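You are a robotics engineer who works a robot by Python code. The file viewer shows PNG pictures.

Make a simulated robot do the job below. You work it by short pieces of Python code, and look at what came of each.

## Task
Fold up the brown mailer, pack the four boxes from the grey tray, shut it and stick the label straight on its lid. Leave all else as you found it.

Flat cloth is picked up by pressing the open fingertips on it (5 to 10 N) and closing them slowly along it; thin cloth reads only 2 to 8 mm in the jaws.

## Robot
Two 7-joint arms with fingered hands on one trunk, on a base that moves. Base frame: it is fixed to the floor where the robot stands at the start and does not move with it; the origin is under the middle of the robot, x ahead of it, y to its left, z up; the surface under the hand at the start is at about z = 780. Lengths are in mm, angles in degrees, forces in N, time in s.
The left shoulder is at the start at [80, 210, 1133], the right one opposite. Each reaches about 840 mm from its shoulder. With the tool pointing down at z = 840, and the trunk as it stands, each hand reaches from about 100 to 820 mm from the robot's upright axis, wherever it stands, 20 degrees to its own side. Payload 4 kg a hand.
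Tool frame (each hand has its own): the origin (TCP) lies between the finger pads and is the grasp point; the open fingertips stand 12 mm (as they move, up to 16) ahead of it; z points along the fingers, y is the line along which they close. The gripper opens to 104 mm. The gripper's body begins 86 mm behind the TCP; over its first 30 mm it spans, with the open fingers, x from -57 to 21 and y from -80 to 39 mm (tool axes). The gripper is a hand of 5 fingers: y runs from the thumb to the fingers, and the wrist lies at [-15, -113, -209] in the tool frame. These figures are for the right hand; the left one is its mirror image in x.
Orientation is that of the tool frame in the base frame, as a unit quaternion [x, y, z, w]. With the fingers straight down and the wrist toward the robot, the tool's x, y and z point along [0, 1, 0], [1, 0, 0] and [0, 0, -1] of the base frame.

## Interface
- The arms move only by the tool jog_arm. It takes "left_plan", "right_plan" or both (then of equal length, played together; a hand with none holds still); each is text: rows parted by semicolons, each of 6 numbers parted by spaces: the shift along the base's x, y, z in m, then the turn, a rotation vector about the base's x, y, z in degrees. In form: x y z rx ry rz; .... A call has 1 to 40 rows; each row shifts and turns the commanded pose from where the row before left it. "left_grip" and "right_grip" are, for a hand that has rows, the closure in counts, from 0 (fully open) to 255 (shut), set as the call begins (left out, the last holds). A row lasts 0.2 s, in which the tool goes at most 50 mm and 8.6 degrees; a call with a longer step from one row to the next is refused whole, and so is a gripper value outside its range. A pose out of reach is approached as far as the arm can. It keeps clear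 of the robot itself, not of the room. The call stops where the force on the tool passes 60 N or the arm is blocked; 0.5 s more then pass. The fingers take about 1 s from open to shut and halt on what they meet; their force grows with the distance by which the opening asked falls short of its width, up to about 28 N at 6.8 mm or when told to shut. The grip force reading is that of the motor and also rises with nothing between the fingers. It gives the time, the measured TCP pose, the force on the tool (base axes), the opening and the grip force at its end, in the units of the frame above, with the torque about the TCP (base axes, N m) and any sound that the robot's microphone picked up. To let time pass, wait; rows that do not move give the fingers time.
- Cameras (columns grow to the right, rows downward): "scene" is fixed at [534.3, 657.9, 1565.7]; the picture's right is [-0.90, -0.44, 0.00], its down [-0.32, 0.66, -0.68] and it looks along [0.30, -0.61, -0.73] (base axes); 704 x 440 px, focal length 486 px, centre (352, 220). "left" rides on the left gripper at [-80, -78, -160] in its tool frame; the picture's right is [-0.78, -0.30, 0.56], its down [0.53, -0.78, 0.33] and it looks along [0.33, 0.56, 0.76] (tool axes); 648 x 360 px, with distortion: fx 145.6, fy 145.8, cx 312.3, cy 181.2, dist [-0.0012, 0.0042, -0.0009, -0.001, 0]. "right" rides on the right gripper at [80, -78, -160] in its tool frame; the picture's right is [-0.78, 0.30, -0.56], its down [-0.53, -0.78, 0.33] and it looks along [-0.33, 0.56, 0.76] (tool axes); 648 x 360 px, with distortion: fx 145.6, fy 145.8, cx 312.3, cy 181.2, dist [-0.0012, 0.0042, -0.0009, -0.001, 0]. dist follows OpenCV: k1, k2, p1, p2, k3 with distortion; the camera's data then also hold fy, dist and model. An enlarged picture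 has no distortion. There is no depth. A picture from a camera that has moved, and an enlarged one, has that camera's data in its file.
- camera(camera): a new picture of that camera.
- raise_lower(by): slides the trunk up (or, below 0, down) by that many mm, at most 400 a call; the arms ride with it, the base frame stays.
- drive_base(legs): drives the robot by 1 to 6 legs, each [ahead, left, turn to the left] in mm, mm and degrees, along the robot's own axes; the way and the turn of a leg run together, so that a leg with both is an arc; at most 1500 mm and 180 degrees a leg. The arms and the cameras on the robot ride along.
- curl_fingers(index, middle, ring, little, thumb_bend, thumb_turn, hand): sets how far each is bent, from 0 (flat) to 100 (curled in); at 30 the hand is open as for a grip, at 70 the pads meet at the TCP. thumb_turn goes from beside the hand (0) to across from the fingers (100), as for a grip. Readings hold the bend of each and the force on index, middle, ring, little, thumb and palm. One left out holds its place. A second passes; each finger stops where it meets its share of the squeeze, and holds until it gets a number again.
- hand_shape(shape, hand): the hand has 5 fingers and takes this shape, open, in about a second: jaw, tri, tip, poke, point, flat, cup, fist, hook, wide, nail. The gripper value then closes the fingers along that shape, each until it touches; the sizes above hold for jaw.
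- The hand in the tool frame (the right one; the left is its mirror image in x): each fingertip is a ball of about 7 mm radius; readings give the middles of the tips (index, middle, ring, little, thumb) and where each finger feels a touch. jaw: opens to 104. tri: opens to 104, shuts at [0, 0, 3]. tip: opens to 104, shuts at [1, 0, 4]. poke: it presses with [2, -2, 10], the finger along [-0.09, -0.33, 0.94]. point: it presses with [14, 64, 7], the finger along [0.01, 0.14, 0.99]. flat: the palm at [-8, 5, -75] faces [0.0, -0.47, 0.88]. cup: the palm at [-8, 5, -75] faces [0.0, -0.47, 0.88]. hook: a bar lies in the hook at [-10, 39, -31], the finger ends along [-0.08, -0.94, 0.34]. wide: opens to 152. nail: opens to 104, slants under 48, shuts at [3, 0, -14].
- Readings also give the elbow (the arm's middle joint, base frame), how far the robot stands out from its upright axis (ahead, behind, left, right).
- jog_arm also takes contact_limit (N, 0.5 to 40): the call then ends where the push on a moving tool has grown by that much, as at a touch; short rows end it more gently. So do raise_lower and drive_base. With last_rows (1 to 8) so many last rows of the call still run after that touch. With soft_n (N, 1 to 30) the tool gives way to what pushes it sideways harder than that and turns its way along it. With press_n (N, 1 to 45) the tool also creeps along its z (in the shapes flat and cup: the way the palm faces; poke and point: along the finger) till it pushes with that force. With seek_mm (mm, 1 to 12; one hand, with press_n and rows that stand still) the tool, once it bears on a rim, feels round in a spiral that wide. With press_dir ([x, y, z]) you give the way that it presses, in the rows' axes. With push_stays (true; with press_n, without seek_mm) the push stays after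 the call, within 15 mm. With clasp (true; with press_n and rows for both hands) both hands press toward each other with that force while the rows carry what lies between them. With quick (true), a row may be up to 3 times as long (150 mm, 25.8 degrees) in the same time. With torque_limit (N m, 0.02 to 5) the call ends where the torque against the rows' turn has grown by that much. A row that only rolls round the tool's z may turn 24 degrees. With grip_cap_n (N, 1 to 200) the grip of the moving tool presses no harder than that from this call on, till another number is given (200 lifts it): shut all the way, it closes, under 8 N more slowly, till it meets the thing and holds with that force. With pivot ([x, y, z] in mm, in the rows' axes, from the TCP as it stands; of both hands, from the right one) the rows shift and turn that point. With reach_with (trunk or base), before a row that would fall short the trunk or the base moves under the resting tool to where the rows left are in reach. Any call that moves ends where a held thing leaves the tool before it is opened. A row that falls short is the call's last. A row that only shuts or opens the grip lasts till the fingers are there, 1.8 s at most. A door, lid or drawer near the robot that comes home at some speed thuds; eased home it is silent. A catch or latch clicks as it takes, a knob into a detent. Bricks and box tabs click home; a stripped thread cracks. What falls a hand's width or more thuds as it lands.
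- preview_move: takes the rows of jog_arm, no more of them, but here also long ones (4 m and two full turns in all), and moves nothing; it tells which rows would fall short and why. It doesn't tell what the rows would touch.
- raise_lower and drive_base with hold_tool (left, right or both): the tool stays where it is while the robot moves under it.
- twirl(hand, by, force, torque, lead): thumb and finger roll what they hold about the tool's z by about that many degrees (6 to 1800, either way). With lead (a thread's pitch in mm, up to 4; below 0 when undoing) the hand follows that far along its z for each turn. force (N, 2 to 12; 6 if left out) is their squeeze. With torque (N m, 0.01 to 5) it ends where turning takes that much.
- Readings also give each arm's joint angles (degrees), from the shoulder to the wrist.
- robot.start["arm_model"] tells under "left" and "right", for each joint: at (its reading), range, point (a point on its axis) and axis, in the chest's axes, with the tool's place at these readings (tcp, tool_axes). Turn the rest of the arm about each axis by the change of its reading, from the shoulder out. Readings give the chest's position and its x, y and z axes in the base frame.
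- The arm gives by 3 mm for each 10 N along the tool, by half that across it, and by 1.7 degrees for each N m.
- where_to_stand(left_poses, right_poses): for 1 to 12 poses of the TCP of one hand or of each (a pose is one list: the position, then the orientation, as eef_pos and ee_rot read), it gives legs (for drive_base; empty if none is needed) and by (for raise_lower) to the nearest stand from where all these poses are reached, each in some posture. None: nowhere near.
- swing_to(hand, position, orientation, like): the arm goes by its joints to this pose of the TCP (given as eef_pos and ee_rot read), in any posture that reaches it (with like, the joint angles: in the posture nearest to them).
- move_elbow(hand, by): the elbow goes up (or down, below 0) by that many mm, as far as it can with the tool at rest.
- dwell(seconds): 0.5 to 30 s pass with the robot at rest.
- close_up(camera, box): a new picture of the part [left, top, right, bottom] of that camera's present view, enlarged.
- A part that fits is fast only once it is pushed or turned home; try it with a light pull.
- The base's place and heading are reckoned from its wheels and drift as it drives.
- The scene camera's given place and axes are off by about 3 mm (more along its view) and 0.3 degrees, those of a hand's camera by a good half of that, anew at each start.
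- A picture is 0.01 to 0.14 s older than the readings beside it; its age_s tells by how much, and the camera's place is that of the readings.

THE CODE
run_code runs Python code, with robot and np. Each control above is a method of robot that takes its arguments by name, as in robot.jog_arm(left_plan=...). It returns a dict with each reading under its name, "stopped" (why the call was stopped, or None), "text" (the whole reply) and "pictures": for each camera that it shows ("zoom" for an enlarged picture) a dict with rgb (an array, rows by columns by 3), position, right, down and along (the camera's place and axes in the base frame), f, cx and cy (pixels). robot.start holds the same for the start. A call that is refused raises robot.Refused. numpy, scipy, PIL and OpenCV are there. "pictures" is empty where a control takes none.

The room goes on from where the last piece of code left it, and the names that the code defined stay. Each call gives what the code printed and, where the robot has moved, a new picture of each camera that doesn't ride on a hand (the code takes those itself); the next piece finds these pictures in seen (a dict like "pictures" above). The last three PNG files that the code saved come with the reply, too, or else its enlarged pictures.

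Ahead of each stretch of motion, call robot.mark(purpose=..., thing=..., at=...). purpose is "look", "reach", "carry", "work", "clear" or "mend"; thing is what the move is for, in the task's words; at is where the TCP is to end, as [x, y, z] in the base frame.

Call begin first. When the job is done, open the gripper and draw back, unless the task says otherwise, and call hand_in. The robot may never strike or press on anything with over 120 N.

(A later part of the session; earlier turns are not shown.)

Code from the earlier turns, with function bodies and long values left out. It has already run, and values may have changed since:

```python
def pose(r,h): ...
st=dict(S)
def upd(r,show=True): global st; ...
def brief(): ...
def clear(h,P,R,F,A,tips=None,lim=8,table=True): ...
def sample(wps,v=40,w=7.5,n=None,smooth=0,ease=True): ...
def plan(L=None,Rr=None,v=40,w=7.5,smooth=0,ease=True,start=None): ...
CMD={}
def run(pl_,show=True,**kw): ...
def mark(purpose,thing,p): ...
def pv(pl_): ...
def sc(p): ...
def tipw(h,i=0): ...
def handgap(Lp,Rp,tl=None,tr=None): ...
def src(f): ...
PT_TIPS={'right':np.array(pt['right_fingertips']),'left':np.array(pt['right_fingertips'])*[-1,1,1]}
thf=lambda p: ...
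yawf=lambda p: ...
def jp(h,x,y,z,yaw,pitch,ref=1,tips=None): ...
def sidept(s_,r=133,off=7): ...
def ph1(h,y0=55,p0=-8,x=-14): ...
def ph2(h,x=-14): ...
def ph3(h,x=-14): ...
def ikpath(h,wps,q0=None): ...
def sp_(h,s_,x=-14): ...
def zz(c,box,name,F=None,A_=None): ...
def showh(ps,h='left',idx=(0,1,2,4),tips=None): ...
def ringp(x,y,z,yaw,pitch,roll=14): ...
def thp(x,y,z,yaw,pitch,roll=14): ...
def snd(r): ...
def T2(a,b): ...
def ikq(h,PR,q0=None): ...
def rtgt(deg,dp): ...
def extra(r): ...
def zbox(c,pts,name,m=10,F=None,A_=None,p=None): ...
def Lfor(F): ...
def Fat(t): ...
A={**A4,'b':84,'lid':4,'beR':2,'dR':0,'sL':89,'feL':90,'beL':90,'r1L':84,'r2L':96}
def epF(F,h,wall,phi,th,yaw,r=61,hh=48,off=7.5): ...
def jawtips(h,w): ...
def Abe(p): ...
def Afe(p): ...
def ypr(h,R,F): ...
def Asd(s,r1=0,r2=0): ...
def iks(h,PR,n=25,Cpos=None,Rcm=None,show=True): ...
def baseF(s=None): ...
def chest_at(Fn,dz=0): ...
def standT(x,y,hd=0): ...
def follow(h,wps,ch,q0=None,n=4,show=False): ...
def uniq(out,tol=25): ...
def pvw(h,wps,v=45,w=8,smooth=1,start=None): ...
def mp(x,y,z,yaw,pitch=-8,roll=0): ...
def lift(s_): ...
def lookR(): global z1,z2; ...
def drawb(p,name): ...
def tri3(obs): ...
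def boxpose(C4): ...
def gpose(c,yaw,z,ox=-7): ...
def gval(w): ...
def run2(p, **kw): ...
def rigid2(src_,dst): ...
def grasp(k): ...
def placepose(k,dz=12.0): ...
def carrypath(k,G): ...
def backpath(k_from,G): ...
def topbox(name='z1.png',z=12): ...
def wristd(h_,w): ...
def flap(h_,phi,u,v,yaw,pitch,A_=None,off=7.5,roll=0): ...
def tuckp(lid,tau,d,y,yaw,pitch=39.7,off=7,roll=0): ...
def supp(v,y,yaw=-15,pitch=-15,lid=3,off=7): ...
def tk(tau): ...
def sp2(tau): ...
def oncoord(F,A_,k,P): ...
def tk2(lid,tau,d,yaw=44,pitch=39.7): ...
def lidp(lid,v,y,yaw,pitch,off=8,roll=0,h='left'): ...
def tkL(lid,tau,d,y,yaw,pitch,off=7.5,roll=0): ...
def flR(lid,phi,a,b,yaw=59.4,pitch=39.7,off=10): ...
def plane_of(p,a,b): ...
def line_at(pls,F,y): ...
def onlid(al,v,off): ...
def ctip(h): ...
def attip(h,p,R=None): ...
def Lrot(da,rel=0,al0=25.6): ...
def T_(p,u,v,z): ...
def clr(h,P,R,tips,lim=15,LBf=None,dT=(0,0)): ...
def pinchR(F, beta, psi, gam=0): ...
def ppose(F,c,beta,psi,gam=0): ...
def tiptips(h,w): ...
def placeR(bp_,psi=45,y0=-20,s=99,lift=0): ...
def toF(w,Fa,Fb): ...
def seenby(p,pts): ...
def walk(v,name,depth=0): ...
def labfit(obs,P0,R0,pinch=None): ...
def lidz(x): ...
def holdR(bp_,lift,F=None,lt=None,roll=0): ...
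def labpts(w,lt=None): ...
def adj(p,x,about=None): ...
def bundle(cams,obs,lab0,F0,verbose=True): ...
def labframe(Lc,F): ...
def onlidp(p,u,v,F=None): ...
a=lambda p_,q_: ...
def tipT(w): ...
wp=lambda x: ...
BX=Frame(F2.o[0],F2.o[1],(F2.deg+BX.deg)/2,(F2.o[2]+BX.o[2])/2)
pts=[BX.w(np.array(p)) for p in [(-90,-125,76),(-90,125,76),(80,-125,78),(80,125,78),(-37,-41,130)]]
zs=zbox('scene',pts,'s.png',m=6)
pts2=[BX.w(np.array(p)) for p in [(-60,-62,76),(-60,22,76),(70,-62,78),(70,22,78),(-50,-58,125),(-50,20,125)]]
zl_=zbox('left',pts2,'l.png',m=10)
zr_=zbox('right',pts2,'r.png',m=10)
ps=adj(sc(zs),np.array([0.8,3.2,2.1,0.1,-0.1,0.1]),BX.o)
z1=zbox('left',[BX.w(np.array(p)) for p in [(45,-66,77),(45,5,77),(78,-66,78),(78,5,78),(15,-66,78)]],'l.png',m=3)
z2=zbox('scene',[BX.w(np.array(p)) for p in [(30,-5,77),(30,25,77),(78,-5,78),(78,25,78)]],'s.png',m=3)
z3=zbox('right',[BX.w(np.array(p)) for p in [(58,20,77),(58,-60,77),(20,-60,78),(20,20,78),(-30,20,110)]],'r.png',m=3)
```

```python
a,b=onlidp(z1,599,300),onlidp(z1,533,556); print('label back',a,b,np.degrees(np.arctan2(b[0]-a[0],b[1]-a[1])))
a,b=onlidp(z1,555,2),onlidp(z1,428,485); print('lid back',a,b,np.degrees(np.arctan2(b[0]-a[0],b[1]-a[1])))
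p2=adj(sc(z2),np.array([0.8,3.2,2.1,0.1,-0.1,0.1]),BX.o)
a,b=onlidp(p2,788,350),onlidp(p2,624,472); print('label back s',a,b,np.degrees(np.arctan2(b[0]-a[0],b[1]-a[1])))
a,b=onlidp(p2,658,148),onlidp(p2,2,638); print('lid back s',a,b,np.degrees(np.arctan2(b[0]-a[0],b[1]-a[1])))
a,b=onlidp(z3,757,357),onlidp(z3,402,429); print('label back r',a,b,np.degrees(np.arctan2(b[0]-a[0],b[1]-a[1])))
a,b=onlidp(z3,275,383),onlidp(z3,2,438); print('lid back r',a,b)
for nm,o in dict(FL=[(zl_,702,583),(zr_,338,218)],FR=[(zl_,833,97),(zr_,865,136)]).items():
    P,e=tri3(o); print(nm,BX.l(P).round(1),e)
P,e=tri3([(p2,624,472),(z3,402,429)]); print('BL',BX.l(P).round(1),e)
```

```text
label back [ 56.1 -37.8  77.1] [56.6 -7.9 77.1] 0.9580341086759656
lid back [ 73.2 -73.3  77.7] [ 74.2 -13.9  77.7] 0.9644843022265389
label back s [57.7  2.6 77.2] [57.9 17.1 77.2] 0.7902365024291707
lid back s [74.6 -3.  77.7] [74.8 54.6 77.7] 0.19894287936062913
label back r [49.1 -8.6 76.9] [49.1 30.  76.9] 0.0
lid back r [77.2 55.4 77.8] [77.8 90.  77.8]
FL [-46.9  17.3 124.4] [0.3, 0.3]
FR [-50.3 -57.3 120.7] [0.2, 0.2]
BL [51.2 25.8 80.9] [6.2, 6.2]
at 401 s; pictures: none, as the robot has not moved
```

```python
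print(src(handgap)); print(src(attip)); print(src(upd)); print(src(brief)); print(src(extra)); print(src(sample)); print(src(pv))
PR,RR=CMD['right']; print(BX.l(PR))
for dx,dz in[(0,0),(5,0),(5,-2)]:
    w=(PR+BX.wv(np.array([dx,0,dz])),RR)
    print(dx,dz,clear('right',*w,BX,A,tipT(0),14),clear('right',*w,BX,A,tipT(10),14))
```

```text
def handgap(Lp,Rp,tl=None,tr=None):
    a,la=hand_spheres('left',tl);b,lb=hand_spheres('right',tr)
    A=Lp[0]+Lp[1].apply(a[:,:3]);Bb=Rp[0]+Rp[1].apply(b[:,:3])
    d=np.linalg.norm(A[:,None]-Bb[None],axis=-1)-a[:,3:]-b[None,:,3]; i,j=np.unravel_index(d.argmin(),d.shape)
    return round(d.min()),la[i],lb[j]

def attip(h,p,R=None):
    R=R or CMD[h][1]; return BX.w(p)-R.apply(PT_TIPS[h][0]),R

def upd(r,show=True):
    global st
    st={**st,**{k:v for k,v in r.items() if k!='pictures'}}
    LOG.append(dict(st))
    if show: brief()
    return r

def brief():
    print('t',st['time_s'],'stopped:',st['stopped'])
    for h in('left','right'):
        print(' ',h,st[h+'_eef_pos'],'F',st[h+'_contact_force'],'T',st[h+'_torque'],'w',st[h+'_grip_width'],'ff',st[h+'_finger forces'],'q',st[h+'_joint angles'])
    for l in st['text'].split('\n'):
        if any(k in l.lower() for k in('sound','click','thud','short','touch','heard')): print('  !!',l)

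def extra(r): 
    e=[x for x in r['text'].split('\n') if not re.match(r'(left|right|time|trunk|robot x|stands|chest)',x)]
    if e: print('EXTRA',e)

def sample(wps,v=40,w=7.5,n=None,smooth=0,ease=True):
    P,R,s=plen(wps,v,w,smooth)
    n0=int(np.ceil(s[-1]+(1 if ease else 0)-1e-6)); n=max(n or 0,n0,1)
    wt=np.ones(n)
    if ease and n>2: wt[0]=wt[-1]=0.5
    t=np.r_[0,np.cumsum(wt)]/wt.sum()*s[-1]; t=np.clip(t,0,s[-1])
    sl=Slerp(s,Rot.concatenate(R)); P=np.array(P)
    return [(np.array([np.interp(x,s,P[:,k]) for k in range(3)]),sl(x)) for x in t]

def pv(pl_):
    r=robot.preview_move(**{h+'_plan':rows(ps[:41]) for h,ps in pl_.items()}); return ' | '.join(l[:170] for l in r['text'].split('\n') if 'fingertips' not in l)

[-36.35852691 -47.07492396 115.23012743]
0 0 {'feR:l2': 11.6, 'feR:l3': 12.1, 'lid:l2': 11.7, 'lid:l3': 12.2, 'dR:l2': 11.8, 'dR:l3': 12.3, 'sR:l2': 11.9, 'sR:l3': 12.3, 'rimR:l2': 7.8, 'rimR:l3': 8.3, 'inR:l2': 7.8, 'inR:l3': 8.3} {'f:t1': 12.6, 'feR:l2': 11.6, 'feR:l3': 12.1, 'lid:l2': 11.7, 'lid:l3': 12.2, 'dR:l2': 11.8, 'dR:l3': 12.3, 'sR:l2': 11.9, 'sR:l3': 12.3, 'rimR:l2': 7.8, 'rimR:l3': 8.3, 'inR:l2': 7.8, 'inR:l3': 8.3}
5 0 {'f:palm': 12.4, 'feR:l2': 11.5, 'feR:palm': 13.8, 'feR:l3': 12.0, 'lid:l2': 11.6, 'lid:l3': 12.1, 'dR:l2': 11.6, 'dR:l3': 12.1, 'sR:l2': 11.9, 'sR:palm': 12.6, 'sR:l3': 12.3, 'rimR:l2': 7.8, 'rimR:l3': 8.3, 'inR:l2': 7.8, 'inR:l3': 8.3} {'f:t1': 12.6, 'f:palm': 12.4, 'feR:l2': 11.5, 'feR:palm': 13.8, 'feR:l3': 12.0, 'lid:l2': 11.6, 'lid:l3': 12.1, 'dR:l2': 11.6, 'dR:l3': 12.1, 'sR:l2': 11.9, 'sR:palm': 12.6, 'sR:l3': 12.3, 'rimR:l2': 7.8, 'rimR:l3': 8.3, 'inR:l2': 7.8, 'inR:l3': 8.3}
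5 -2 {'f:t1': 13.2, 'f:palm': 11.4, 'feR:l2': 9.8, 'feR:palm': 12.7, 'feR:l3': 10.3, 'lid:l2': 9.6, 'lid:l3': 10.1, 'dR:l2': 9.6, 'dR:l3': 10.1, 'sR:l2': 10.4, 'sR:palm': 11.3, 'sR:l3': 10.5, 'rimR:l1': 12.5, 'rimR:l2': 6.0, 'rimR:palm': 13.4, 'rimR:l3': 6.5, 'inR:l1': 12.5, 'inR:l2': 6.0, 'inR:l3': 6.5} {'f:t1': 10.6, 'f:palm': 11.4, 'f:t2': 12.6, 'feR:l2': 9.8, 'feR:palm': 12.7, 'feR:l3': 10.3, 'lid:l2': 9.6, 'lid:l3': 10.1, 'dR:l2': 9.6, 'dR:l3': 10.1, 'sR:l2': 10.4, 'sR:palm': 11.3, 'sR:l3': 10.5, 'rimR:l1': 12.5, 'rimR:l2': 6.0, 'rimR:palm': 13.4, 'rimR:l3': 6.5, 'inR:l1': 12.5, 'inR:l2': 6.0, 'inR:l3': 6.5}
at 401 s; pictures: none, as the robot has not moved
```

```python
wR=(PR+BX.wv(np.array([5,0,-0.5])),RR)
wL=attip('left',np.array([8,-35,84.]))
g=handgap(attip('left',np.array([8,-35,76.])),wR,PT_TIPS['left'],tipT(10)); print('gap',g)
if g[0]>=6:
    mark('work','label',wL[0])
    pl=plan([wL],[wR],v=4,w=5,start={h:CMD[h] for h in('left','right')})
    print(len(pl['left'])-1)
    r=run(pl,contact_limit=6)
    print(BX.l(tipw('left',0)))
    zl_=zbox('left',pts2,'l.png',m=10); zr_=zbox('right',pts2,'r.png',m=10)
    z2=zbox('scene',[BX.w(np.array(p)) for p in [(30,-5,77),(30,25,77),(78,-5,78),(78,25,78)]],'s.png',m=3)
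```

```text
gap (17, np.str_('i1'), np.str_('i3'))
5
left err [-0.1 -1.1  2.8] [-0.3 -0.1  0.1]
right err [0.2 1.7 1.1] [-0.1  0.3  0.2]
t 402.5 stopped: None
  left [666.6, 139.8, 875.2] F [1.3, -0.6, 3.7] T [-0.21, -0.03, 0.02] w 0.0 ff [3.4, 0.0, 0.0, 0.0, 0.1, 0.0] q [46.7, 82.3, -88.9, 87.7, 83.4, -61.6, -2.5]
  right [632.6, 82.6, 895.4] F [-1.9, 0.4, 1.0] T [-0.02, 0.04, 0.01] w 0.4 ff [9.0, 0.1, 0.0, 0.0, 9.7, 0.1] q [31.3, 30.5, -95.4, 82.3, 82.1, 40.6, -7.2]
  !! left_touch: [[-15.6, 62.5, 4.3], -, -, -, -]
  !! right_touch: [[2.0, -3.3, 1.6], -, -, -, [1.8, -4.0, 3.8]]
[  8.46999484 -36.204457    86.49118162]
at 402 s; pictures: scene, l.png, r.png, s.png
```

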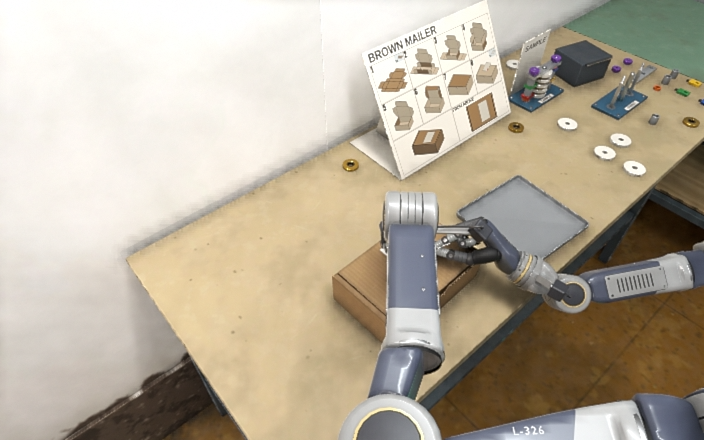

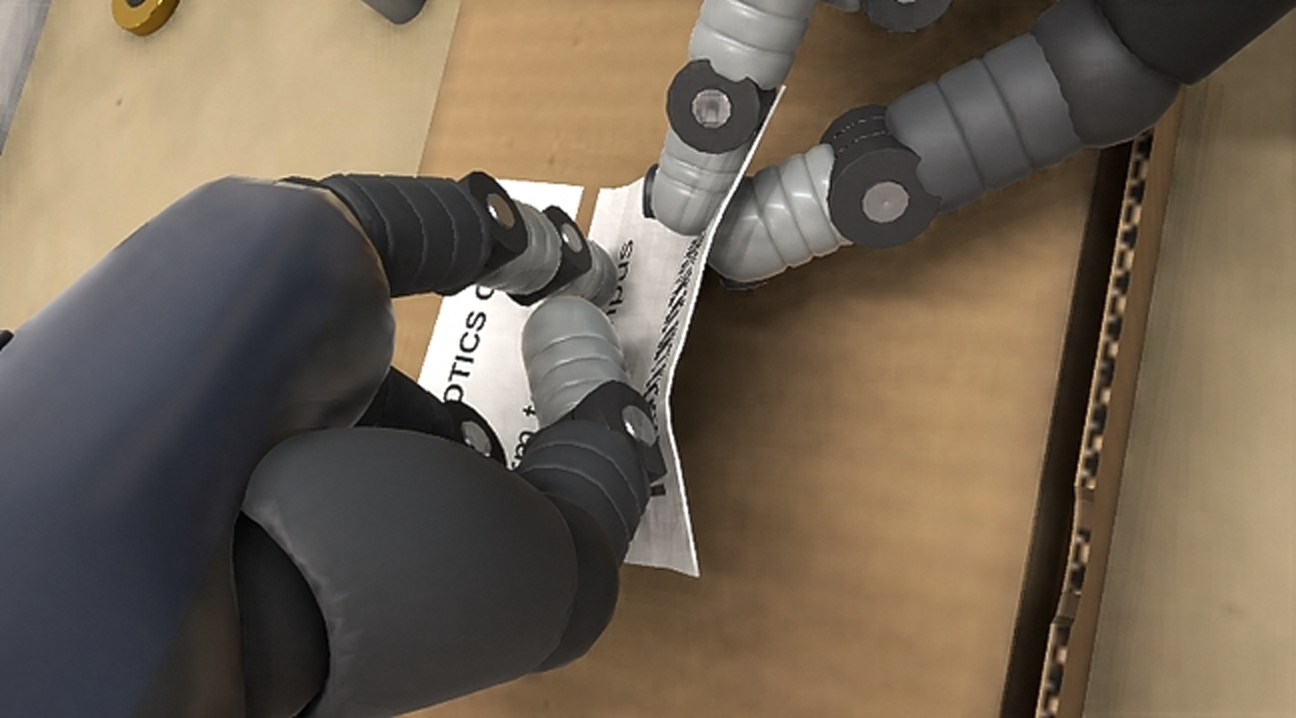

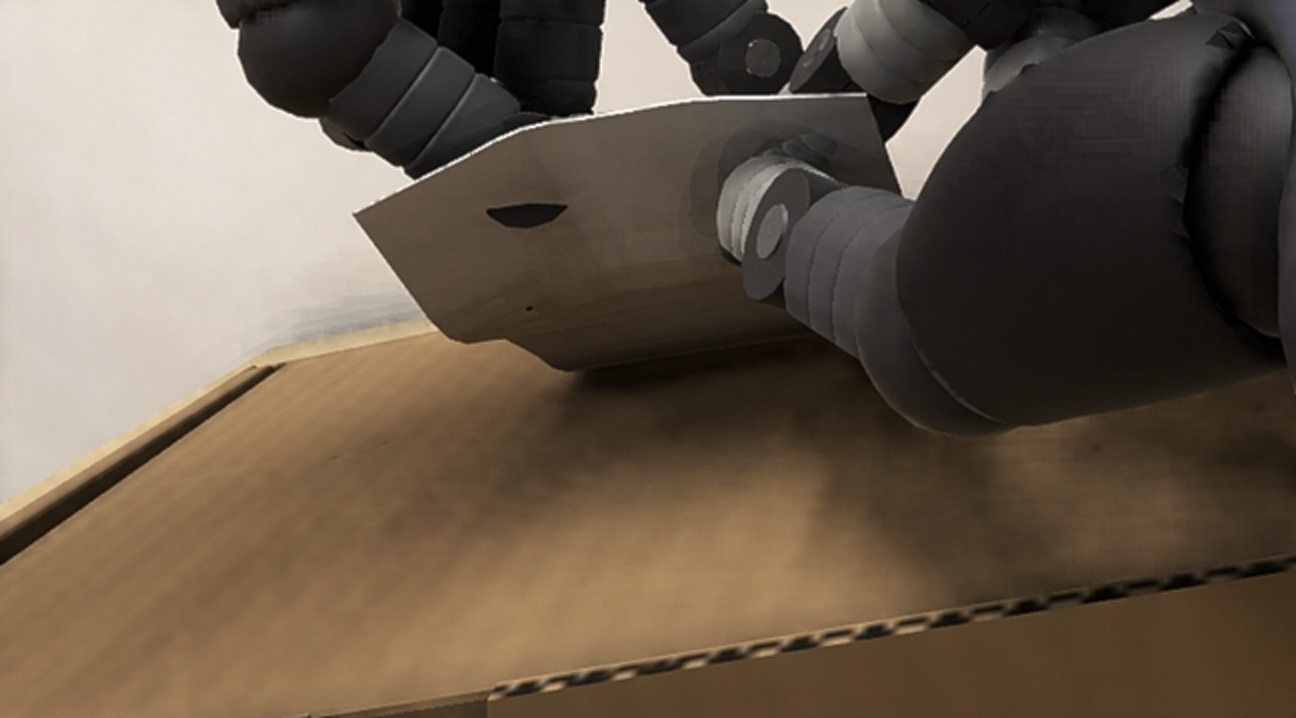

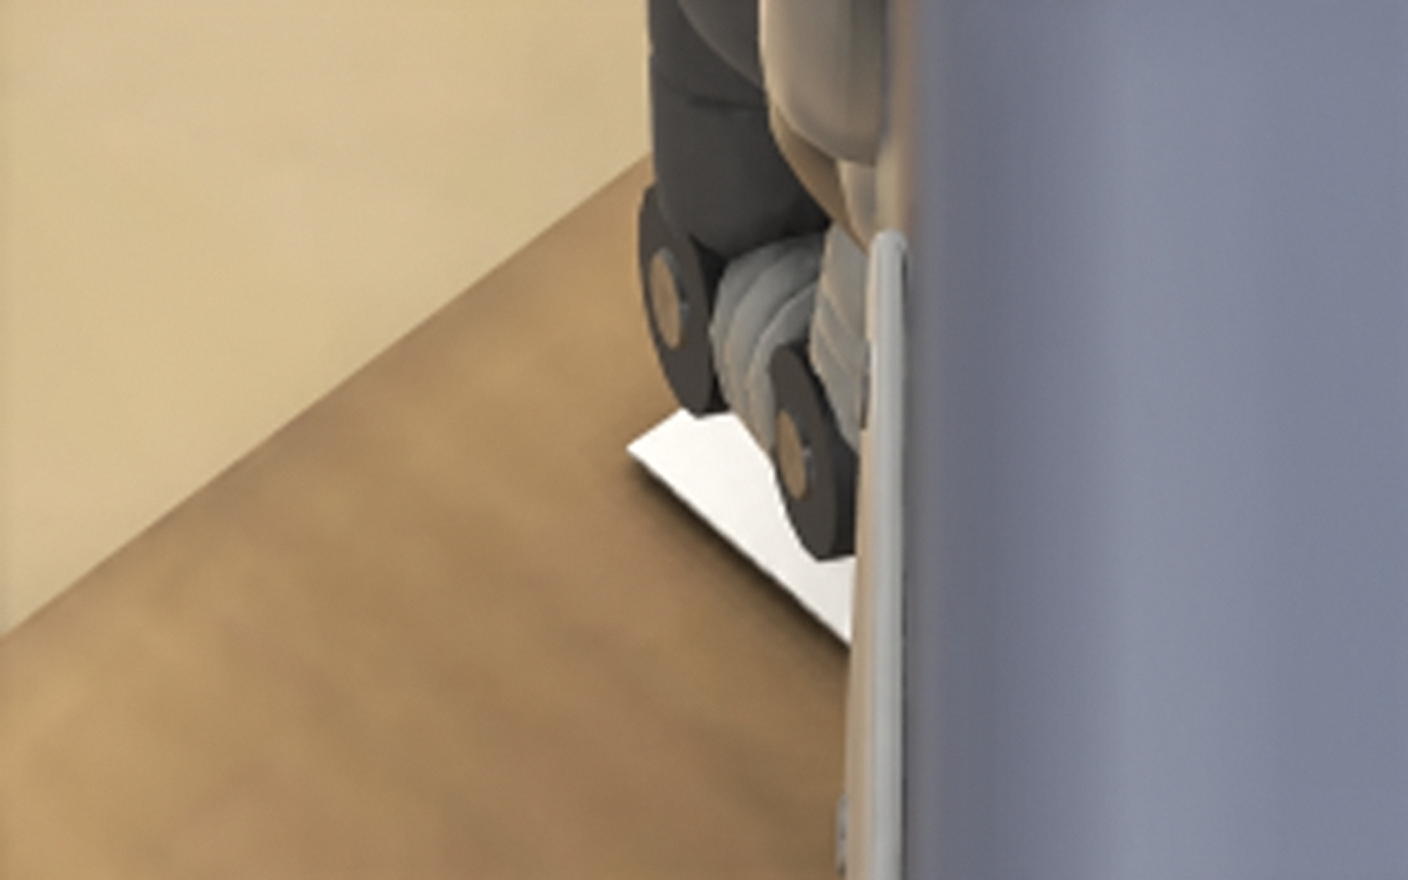

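```python
print(BX.deg, BX.lv(np.array(st['right_contact_force'])),BX.lv(np.array(st['left_contact_force'])))
z1=zbox('left',[BX.w(np.array(p)) for p in [(45,-66,77),(45,5,77),(78,-66,78),(78,5,78),(15,-66,78)]],'l.png',m=3)
p2=adj(sc(z2),np.array([0.8,3.2,2.1,0.1,-0.1,0.1]),BX.o)
print('scene BL',onlidp(p2,627,447),onlidp(p2,680,409),onlidp(p2,850,643))
for nm,o in dict(FL=[(zl_,698,575),(zr_,355,214)],FR=[(zl_,785,86),(zr_,866,94)]).items():
    P,e=tri3(o); print(nm,BX.l(P).round(1),e)
print('right edge',onlidp(zl_,500,180),onlidp(zl_,584,186),onlidp(zl_,600,189),'back',onlidp(zl_,444,296),onlidp(zl_,418,388))
print([BX.l(tipw('left',i)).round(1) for i in range(5)])
print([BX.l(tipw('right',i)).round(1) for i in range(5)])
```

```text
-21.32654719539186 [-1.91536651 -0.31838834  1.        ] [ 1.42918939 -0.08612595  3.7       ]
scene BL [59.2 15.6 77.2] [59.1 11.  77.2] [39.2 16.4 76.6]
FL [-46.8  15.2 123.9] [1.0, 1.0]
FR [-45.2 -57.3 124.8] [0.3, 0.3]
right edge [ 46.2 -59.2  76.8] [ 23.  -58.5  76. ] [ 18.7 -58.   75.9] back [ 54.1 -30.6  77.1] [55.1 -8.5 77.1]
[array([  8.5, -36.2,  86.5]), array([-12. ,  25.8, 153.6]), array([ -2.1,  37.1, 159.9]), array([  6. ,  45. , 163.8]), array([-12.2, -17.6, 118.5])]
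[array([-30. , -41.8, 117.6]), array([-68.5, -90.6, 118.9]), array([ -68.1, -106. ,  107.7]), array([ -67.3, -115.5,   99.9]), array([-36.3, -39.4, 110.4])]
at 402 s; pictures: l.png
```

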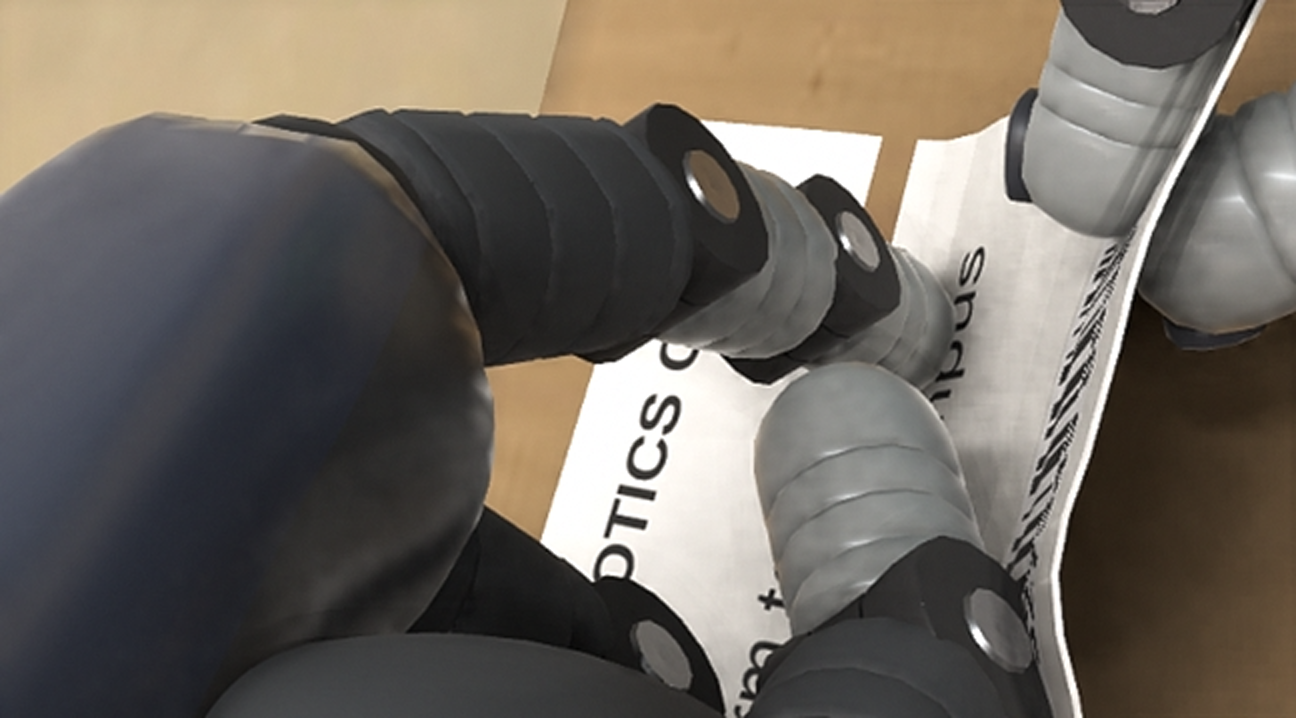

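```python
wL=attip('left',np.array([8.5,-35.5,72.]))
mark('work','label',wL[0])
pl=plan([wL],None,v=2,w=5,start={'left':CMD['left']},ease=False)
print(len(pl['left'])-1)
r=run(pl,contact_limit=13)
print(BX.l(tipw('left',0)), BX.lv(np.array(st['right_contact_force'])),BX.lv(np.array(st['left_contact_force'])))
zl_=zbox('left',pts2,'l.png',m=10); zr_=zbox('right',pts2,'r.png',m=10)
zs=zbox('scene',pts,'s.png',m=6)
```

```text
7
left err [ 2.8 -2.   8.1] [-1.7 -0.5  0.6]
t 404.4 stopped: None
  left [669.8, 138.3, 868.5] F [2.9, -0.3, 13.1] T [-0.87, -0.12, 0.24] w 0.0 ff [12.5, 0.0, 0.0, 0.1, 0.2, 0.0] q [47.3, 80.9, -89.2, 87.7, 82.2, -59.8, -2.6]
  right [632.2, 82.8, 895.0] F [-1.4, 1.6, 0.4] T [0.0, 0.02, 0.02] w 0.0 ff [10.5, 0.0, 0.0, 0.1, 11.3, 0.1] q [31.3, 30.5, -95.4, 82.2, 82.0, 40.7, -7.0]
  !! left_touch: [[-15.7, 68.2, 3.5], -, -, -, -]
  !! right_touch: [[1.7, -3.8, 2.3], -, -, -, [2.5, -3.3, 3.8]]
[ 14.6165949  -37.36815516  82.90771259] [-1.88602455  0.98128048  0.4       ] [ 2.81052104  0.7752235  13.1       ]
at 404 s; pictures: scene, l.png, r.png, s.png
```

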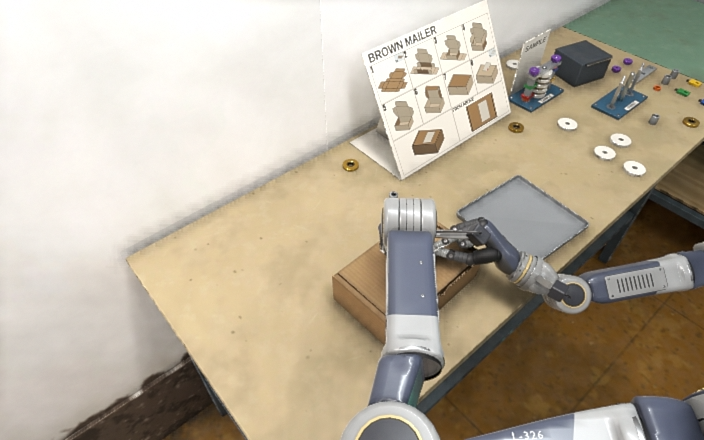

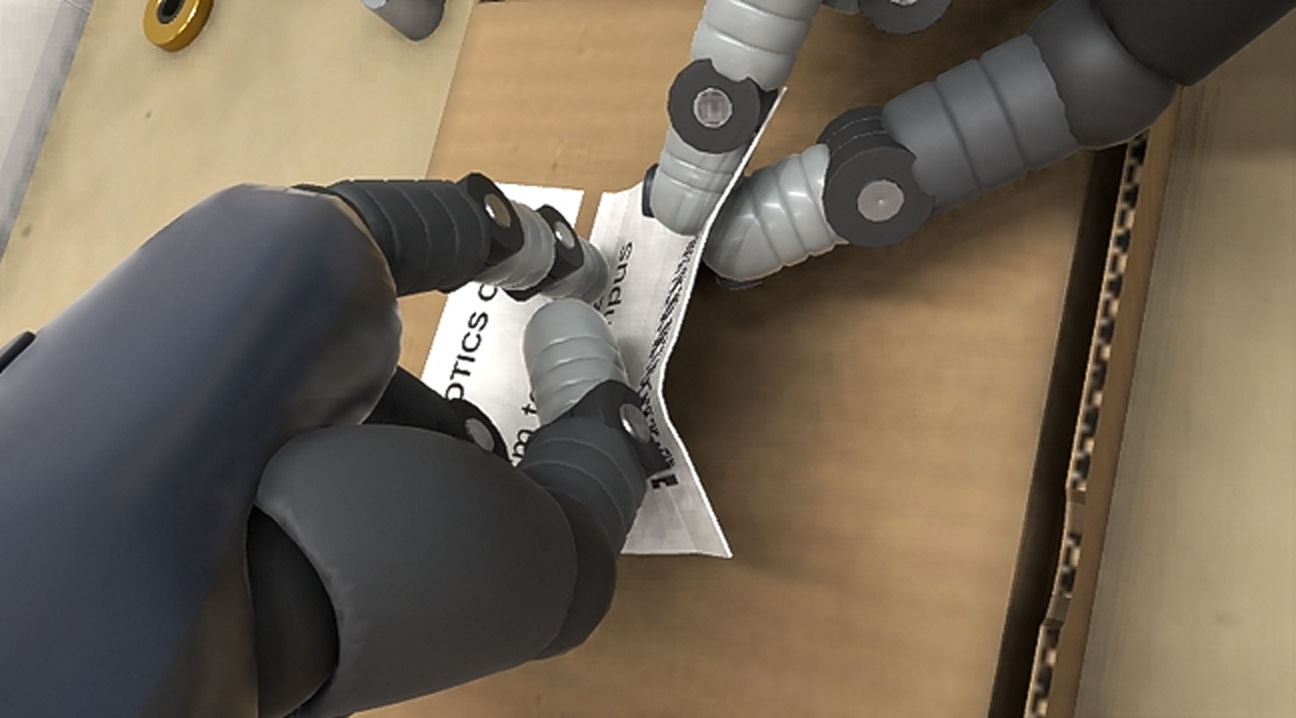

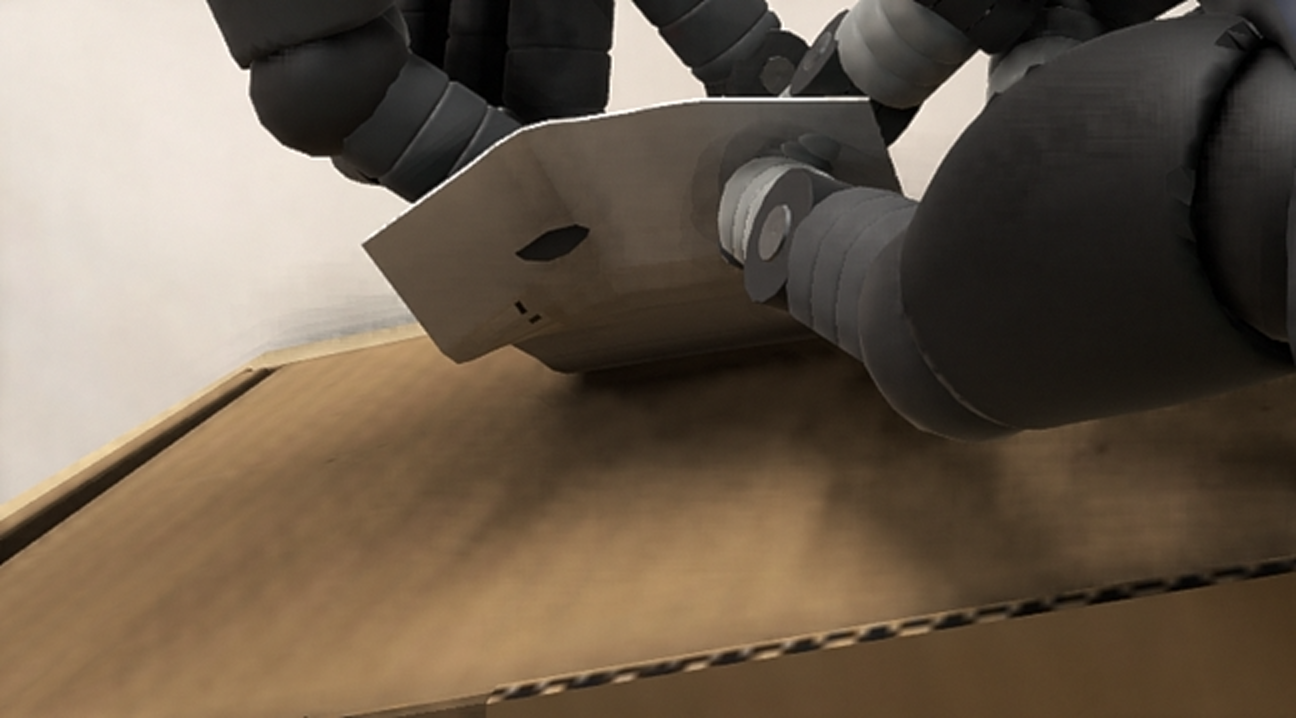

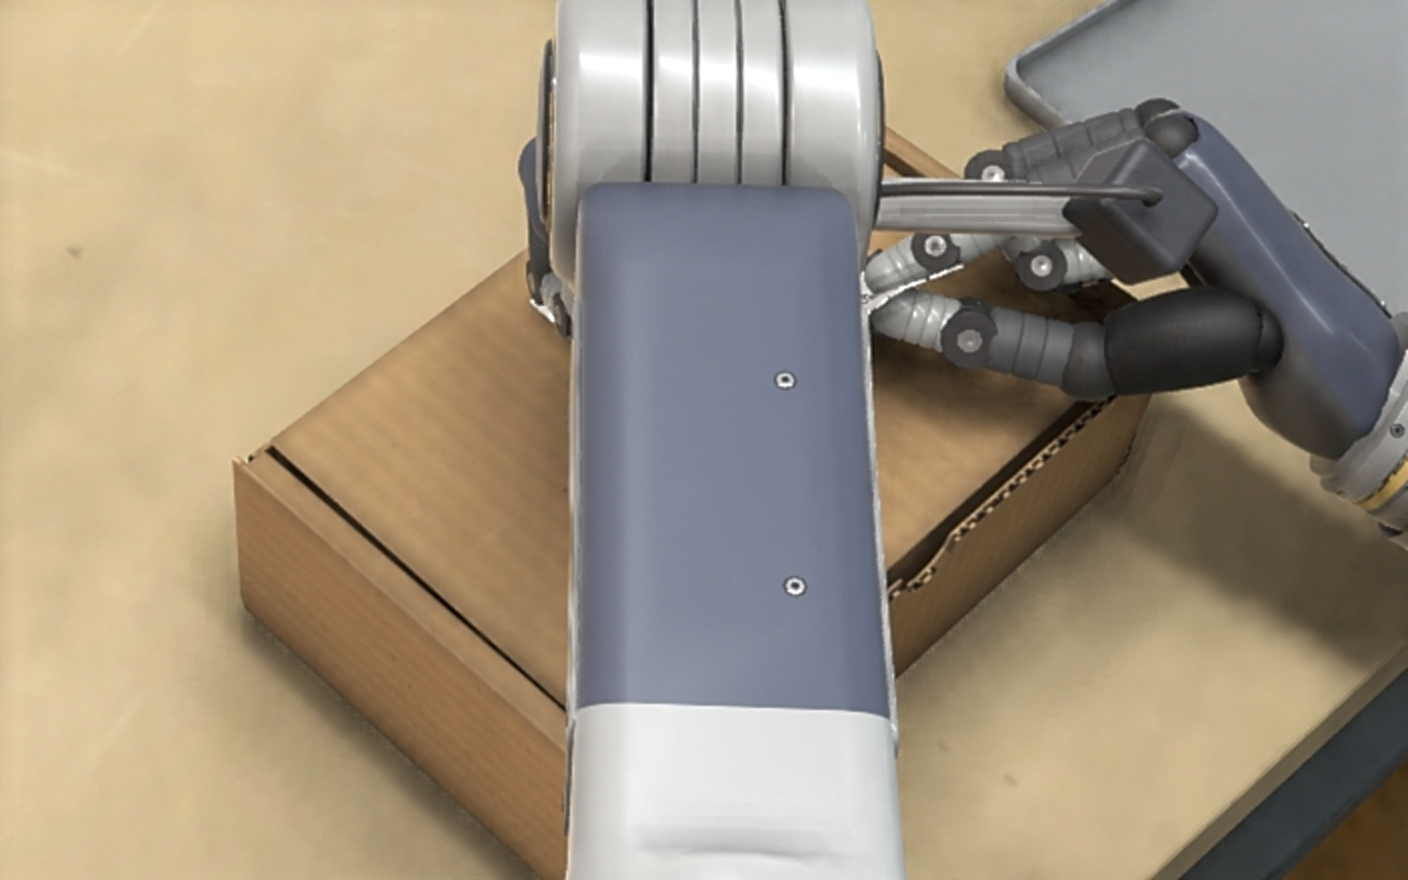

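```python
PR,RR=CMD['right']
w1=(PR+BX.wv(np.array([-5,0,0])),RR)
print(clear('right',*w1,BX,A,tipT(10),10))
mark('clear','label',w1[0])
pl={'right':[(PR,RR),(PR,RR),(PR+BX.wv(np.array([-1.5,0,0])),RR),(PR+BX.wv(np.array([-3.2,0,0])),RR),w1]}
r=run(pl,right_grip=gval(10),contact_limit=6)
print(BX.l(tipw('left',0)), BX.lv(np.array(st['right_contact_force'])),BX.lv(np.array(st['left_contact_force'])))
print([BX.l(tipw('right',i)).round(1) for i in (0,4)])
zl_=zbox('left',pts2,'l.png',m=10); zr_=zbox('right',pts2,'r.png',m=10)
```

```text
{'rimR:l2': 7.4, 'rimR:l3': 7.9, 'inR:l2': 7.4, 'inR:l3': 7.9}
right err [1.3 1.1 0.3] [-0.2  0.2  0.1]
t 406.5 stopped: None
  left [668.5, 138.3, 868.8] F [3.7, -3.3, 13.4] T [-0.92, -0.18, 0.3] w 0.0 ff [14.5, 0.0, 0.0, 0.0, 0.1, 0.0] q [47.4, 80.9, -89.2, 87.9, 82.1, -59.7, -2.4]
  right [629.1, 83.8, 894.6] F [1.2, -0.7, -0.5] T [0.0, -0.03, 0.02] w 8.4 ff [0.0, 0.0, 0.1, 0.1, 0.5, 0.0] q [32.1, 29.9, -96.0, 82.9, 81.7, 40.7, -7.6]
  !! left_touch: [[-16.7, 67.0, 4.6], -, -, -, -]
  !! right_touch: [-, -, -, -, [-1.1, -7.7, 2.8]]
[ 11.66347602 -37.0095217   81.58806577] [ 1.3724054  -0.21564652 -0.5       ] [ 4.64678793 -1.72839866 13.4       ]
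[array([-28.7, -44.3, 121.1]), array([-42. , -36.4, 104.8])]
at 407 s; pictures: scene, l.png, r.png
```

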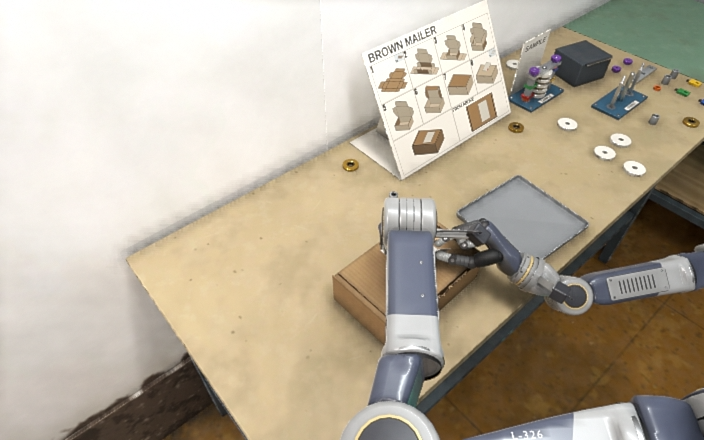

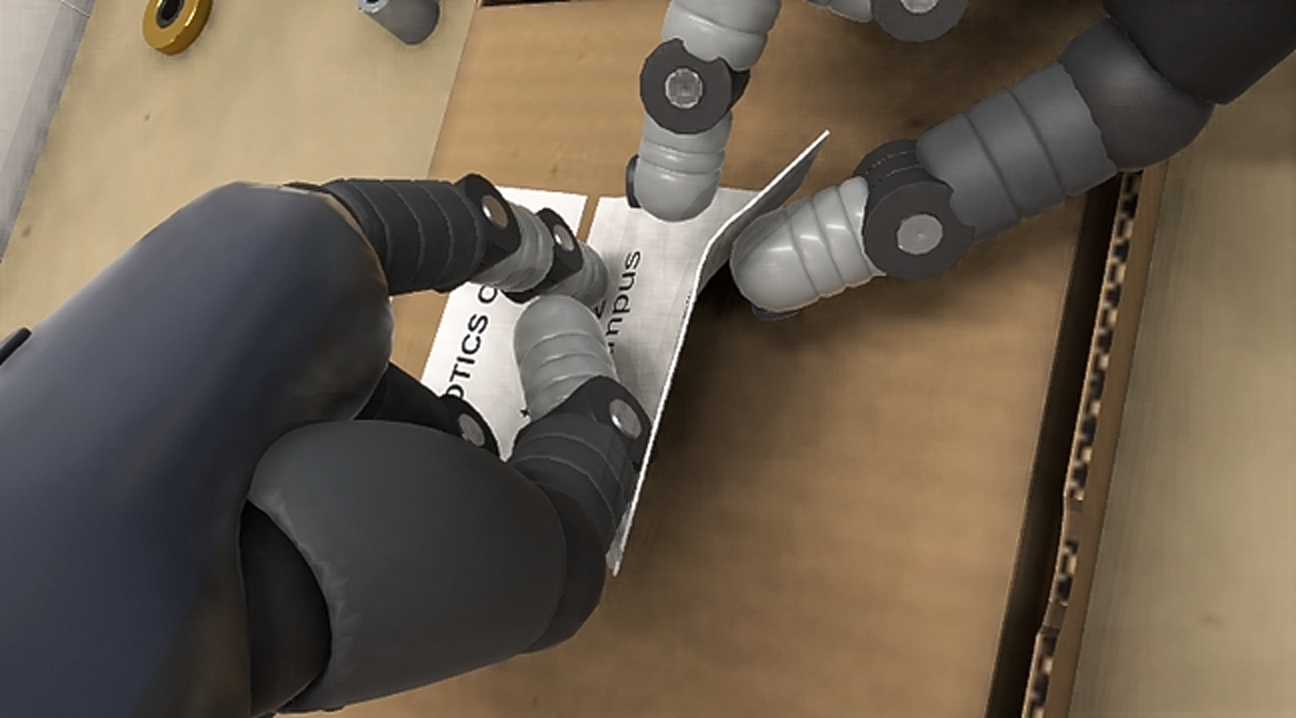

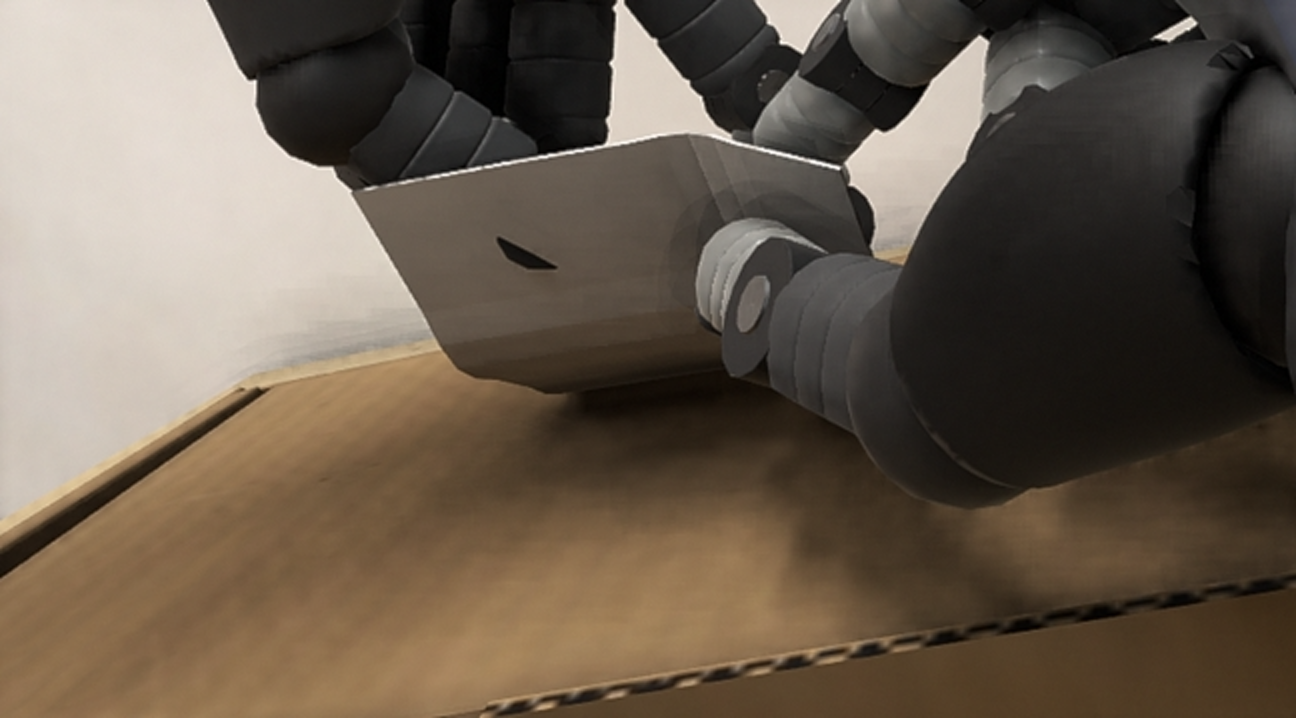

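```python
PR,RR=CMD['right']
w1=(PR+BX.wv(np.array([-14,-2,-1.])),RR)
print(clear('right',*w1,BX,A,tipT(10),10))
mark('clear','label',w1[0])
pl=plan(None,[w1],v=2.5,w=5,start={'right':CMD['right']},ease=False)
print(len(pl['right'])-1)
r=run(pl,contact_limit=6.5)
print(BX.l(tipw('left',0)), BX.lv(np.array(st['right_contact_force'])),BX.lv(np.array(st['left_contact_force'])))
print([BX.l(tipw('right',i)).round(1) for i in (0,4)])
zl_=zbox('left',pts2,'l.png',m=10); zr_=zbox('right',pts2,'r.png',m=10)
```

```text
{'f:l2': 6.9, 'f:l3': 7.4, 'feR:l2': 9.8, 'sR:l2': 9.5, 'sR:l3': 10.0, 'rimR:l2': 6.4, 'rimR:l3': 6.9, 'inR:l2': 6.5, 'inR:l3': 7.0}
6
right err [ 1.3  0.9 -0.6] [-0.1  0.2  0.2]
t 408.9 stopped: None
  left [667.2, 139.5, 869.4] F [0.8, -0.8, 12.3] T [-0.91, -0.18, 0.08] w 0.0 ff [12.9, 0.0, 0.0, 0.0, 0.0, 0.0] q [47.4, 80.8, -89.2, 88.0, 82.3, -59.7, -2.9]
  right [615.3, 86.8, 892.7] F [0.1, 0.5, -0.3] T [0.0, -0.03, 0.02] w 11.9 ff [0.1, 0.0, 0.1, 0.0, 0.0, 0.1] q [35.9, 29.1, -100.3, 85.0, 81.4, 41.7, -8.3]
  !! left_touch: [[-10.6, 67.9, 4.6], -, -, -, -]
[  9.17284027 -36.27595737  81.94515467] [-0.08868916  0.5021297  -0.3       ] [ 1.03616456 -0.45427195 12.3       ]
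[array([-40.2, -49. , 121.5]), array([-56. , -41.5, 103.7])]
at 409 s; pictures: scene, l.png, r.png
```

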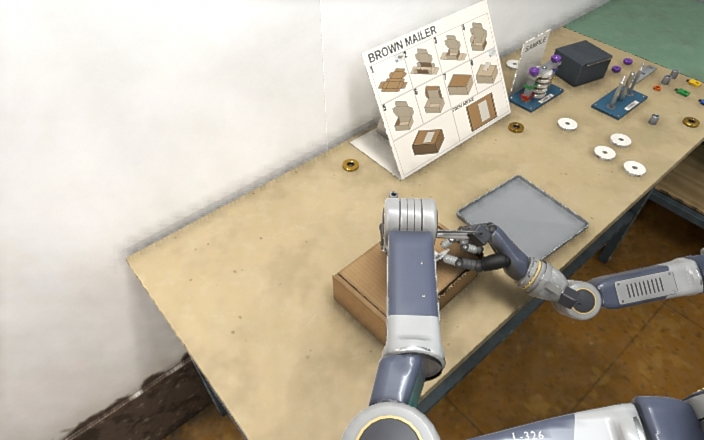

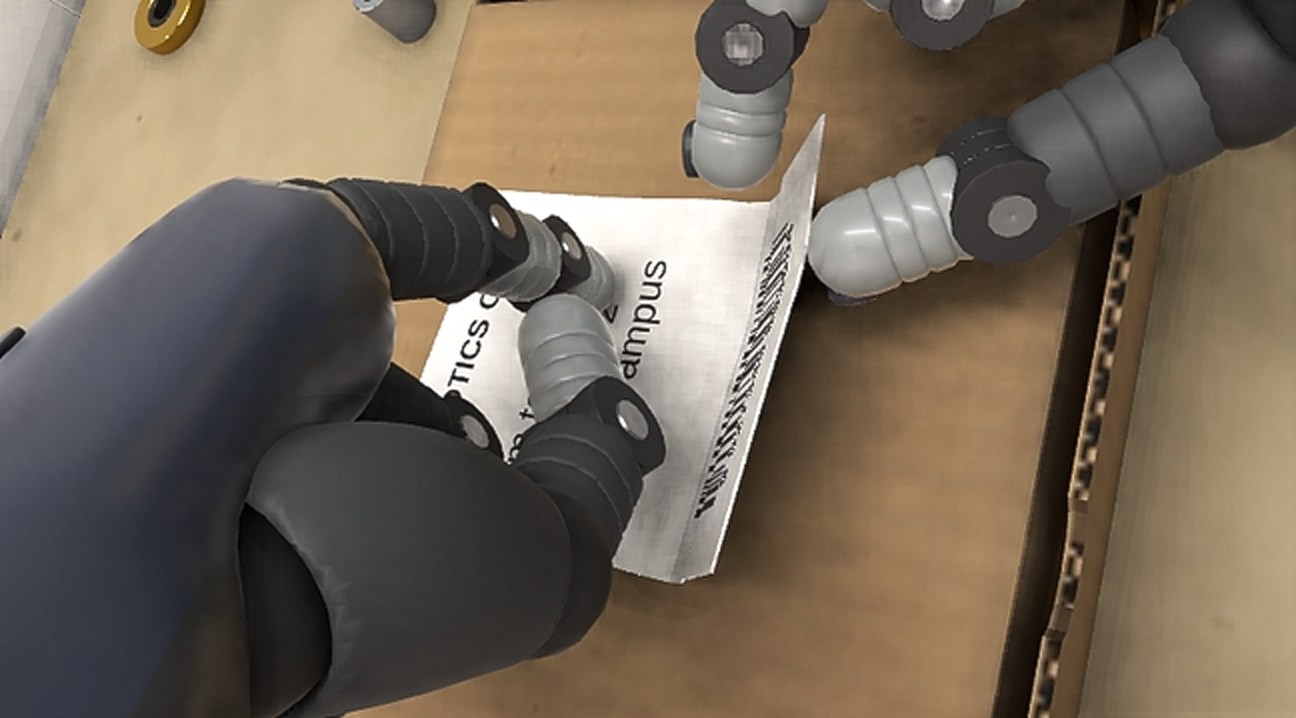

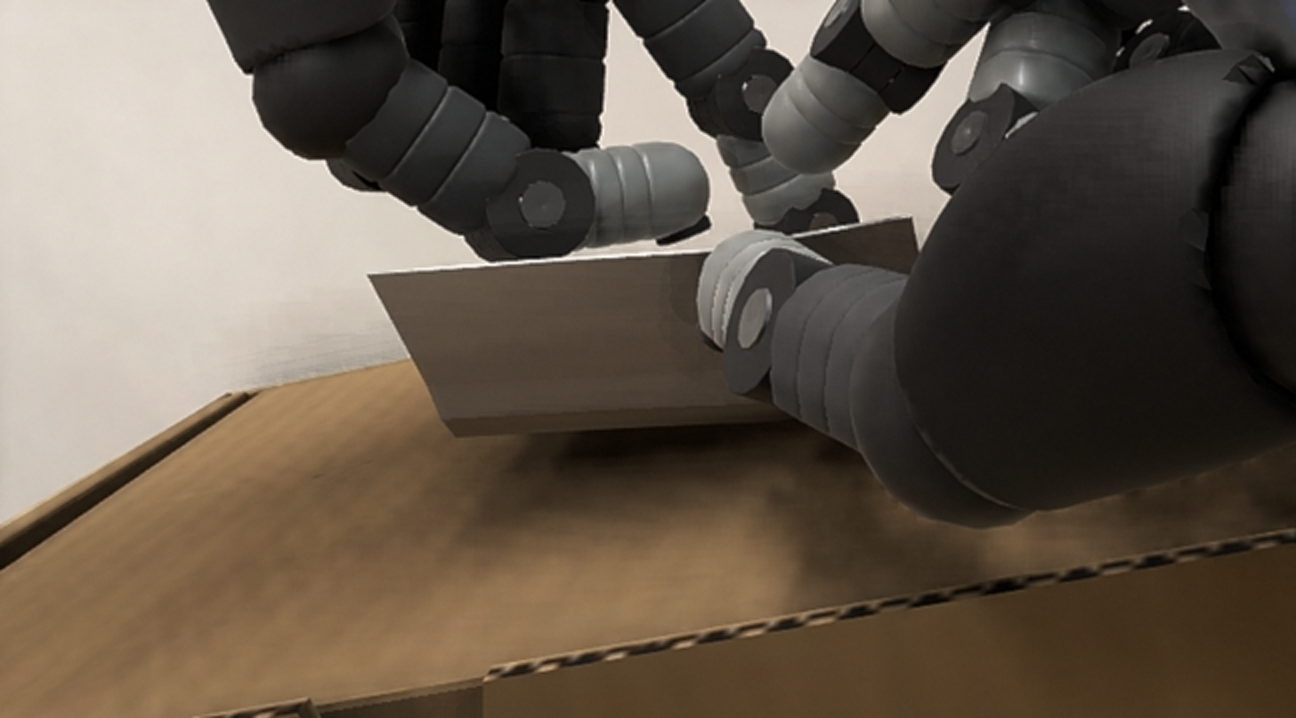

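```python
for nm,o in dict(FL=[(zl_,714,573),(zr_,369,274)],FR=[(zl_,824,115),(zr_,912,217)],KL=[(zl_,680,583),(zr_,456,437)]).items():
    P,e=tri3(o); print(nm,BX.l(P).round(1),e)
print('right edge',onlidp(zl_,504,191),onlidp(zl_,600,196),onlidp(zl_,700,200),onlidp(zl_,768,202),'back',onlidp(zl_,447,305),onlidp(zl_,420,384))
print('lid back',onlidp(zl_,475,8),onlidp(zl_,424,178),'lid front',onlidp(zl_,1080,240),onlidp(zl_,992,716))
z1=zbox('left',[BX.w(np.array(p)) for p in [(45,-66,77),(45,5,77),(78,-66,78),(78,5,78),(-35,-66,78)]],'l.png',m=3)
z2=zbox('scene',[BX.w(np.array(p)) for p in [(30,-5,77),(30,25,77),(78,-5,78),(78,25,78)]],'s.png',m=3)
```

```text
FL [-47.3  14.7 116.5] [0.7, 0.7]
FR [-45.3 -60.4 108.4] [0.4, 0.4]
KL [-26.4  18.   86.4] [0.8, 0.8]
right edge [ 45.5 -58.2  76.8] [ 18.7 -57.9  75.9] [ -6.  -57.9  75.1] [-21.3 -58.1  74.6] back [ 53.5 -29.5  77. ] [ 55.3 -10.1  77.1]
lid back [  69.8 -106.5   77.6] [ 71.3 -60.7  77.6] lid front [-80.  -53.5  72.6] [-79.5  27.1  72.6]
at 409 s; pictures: l.png, s.png
```

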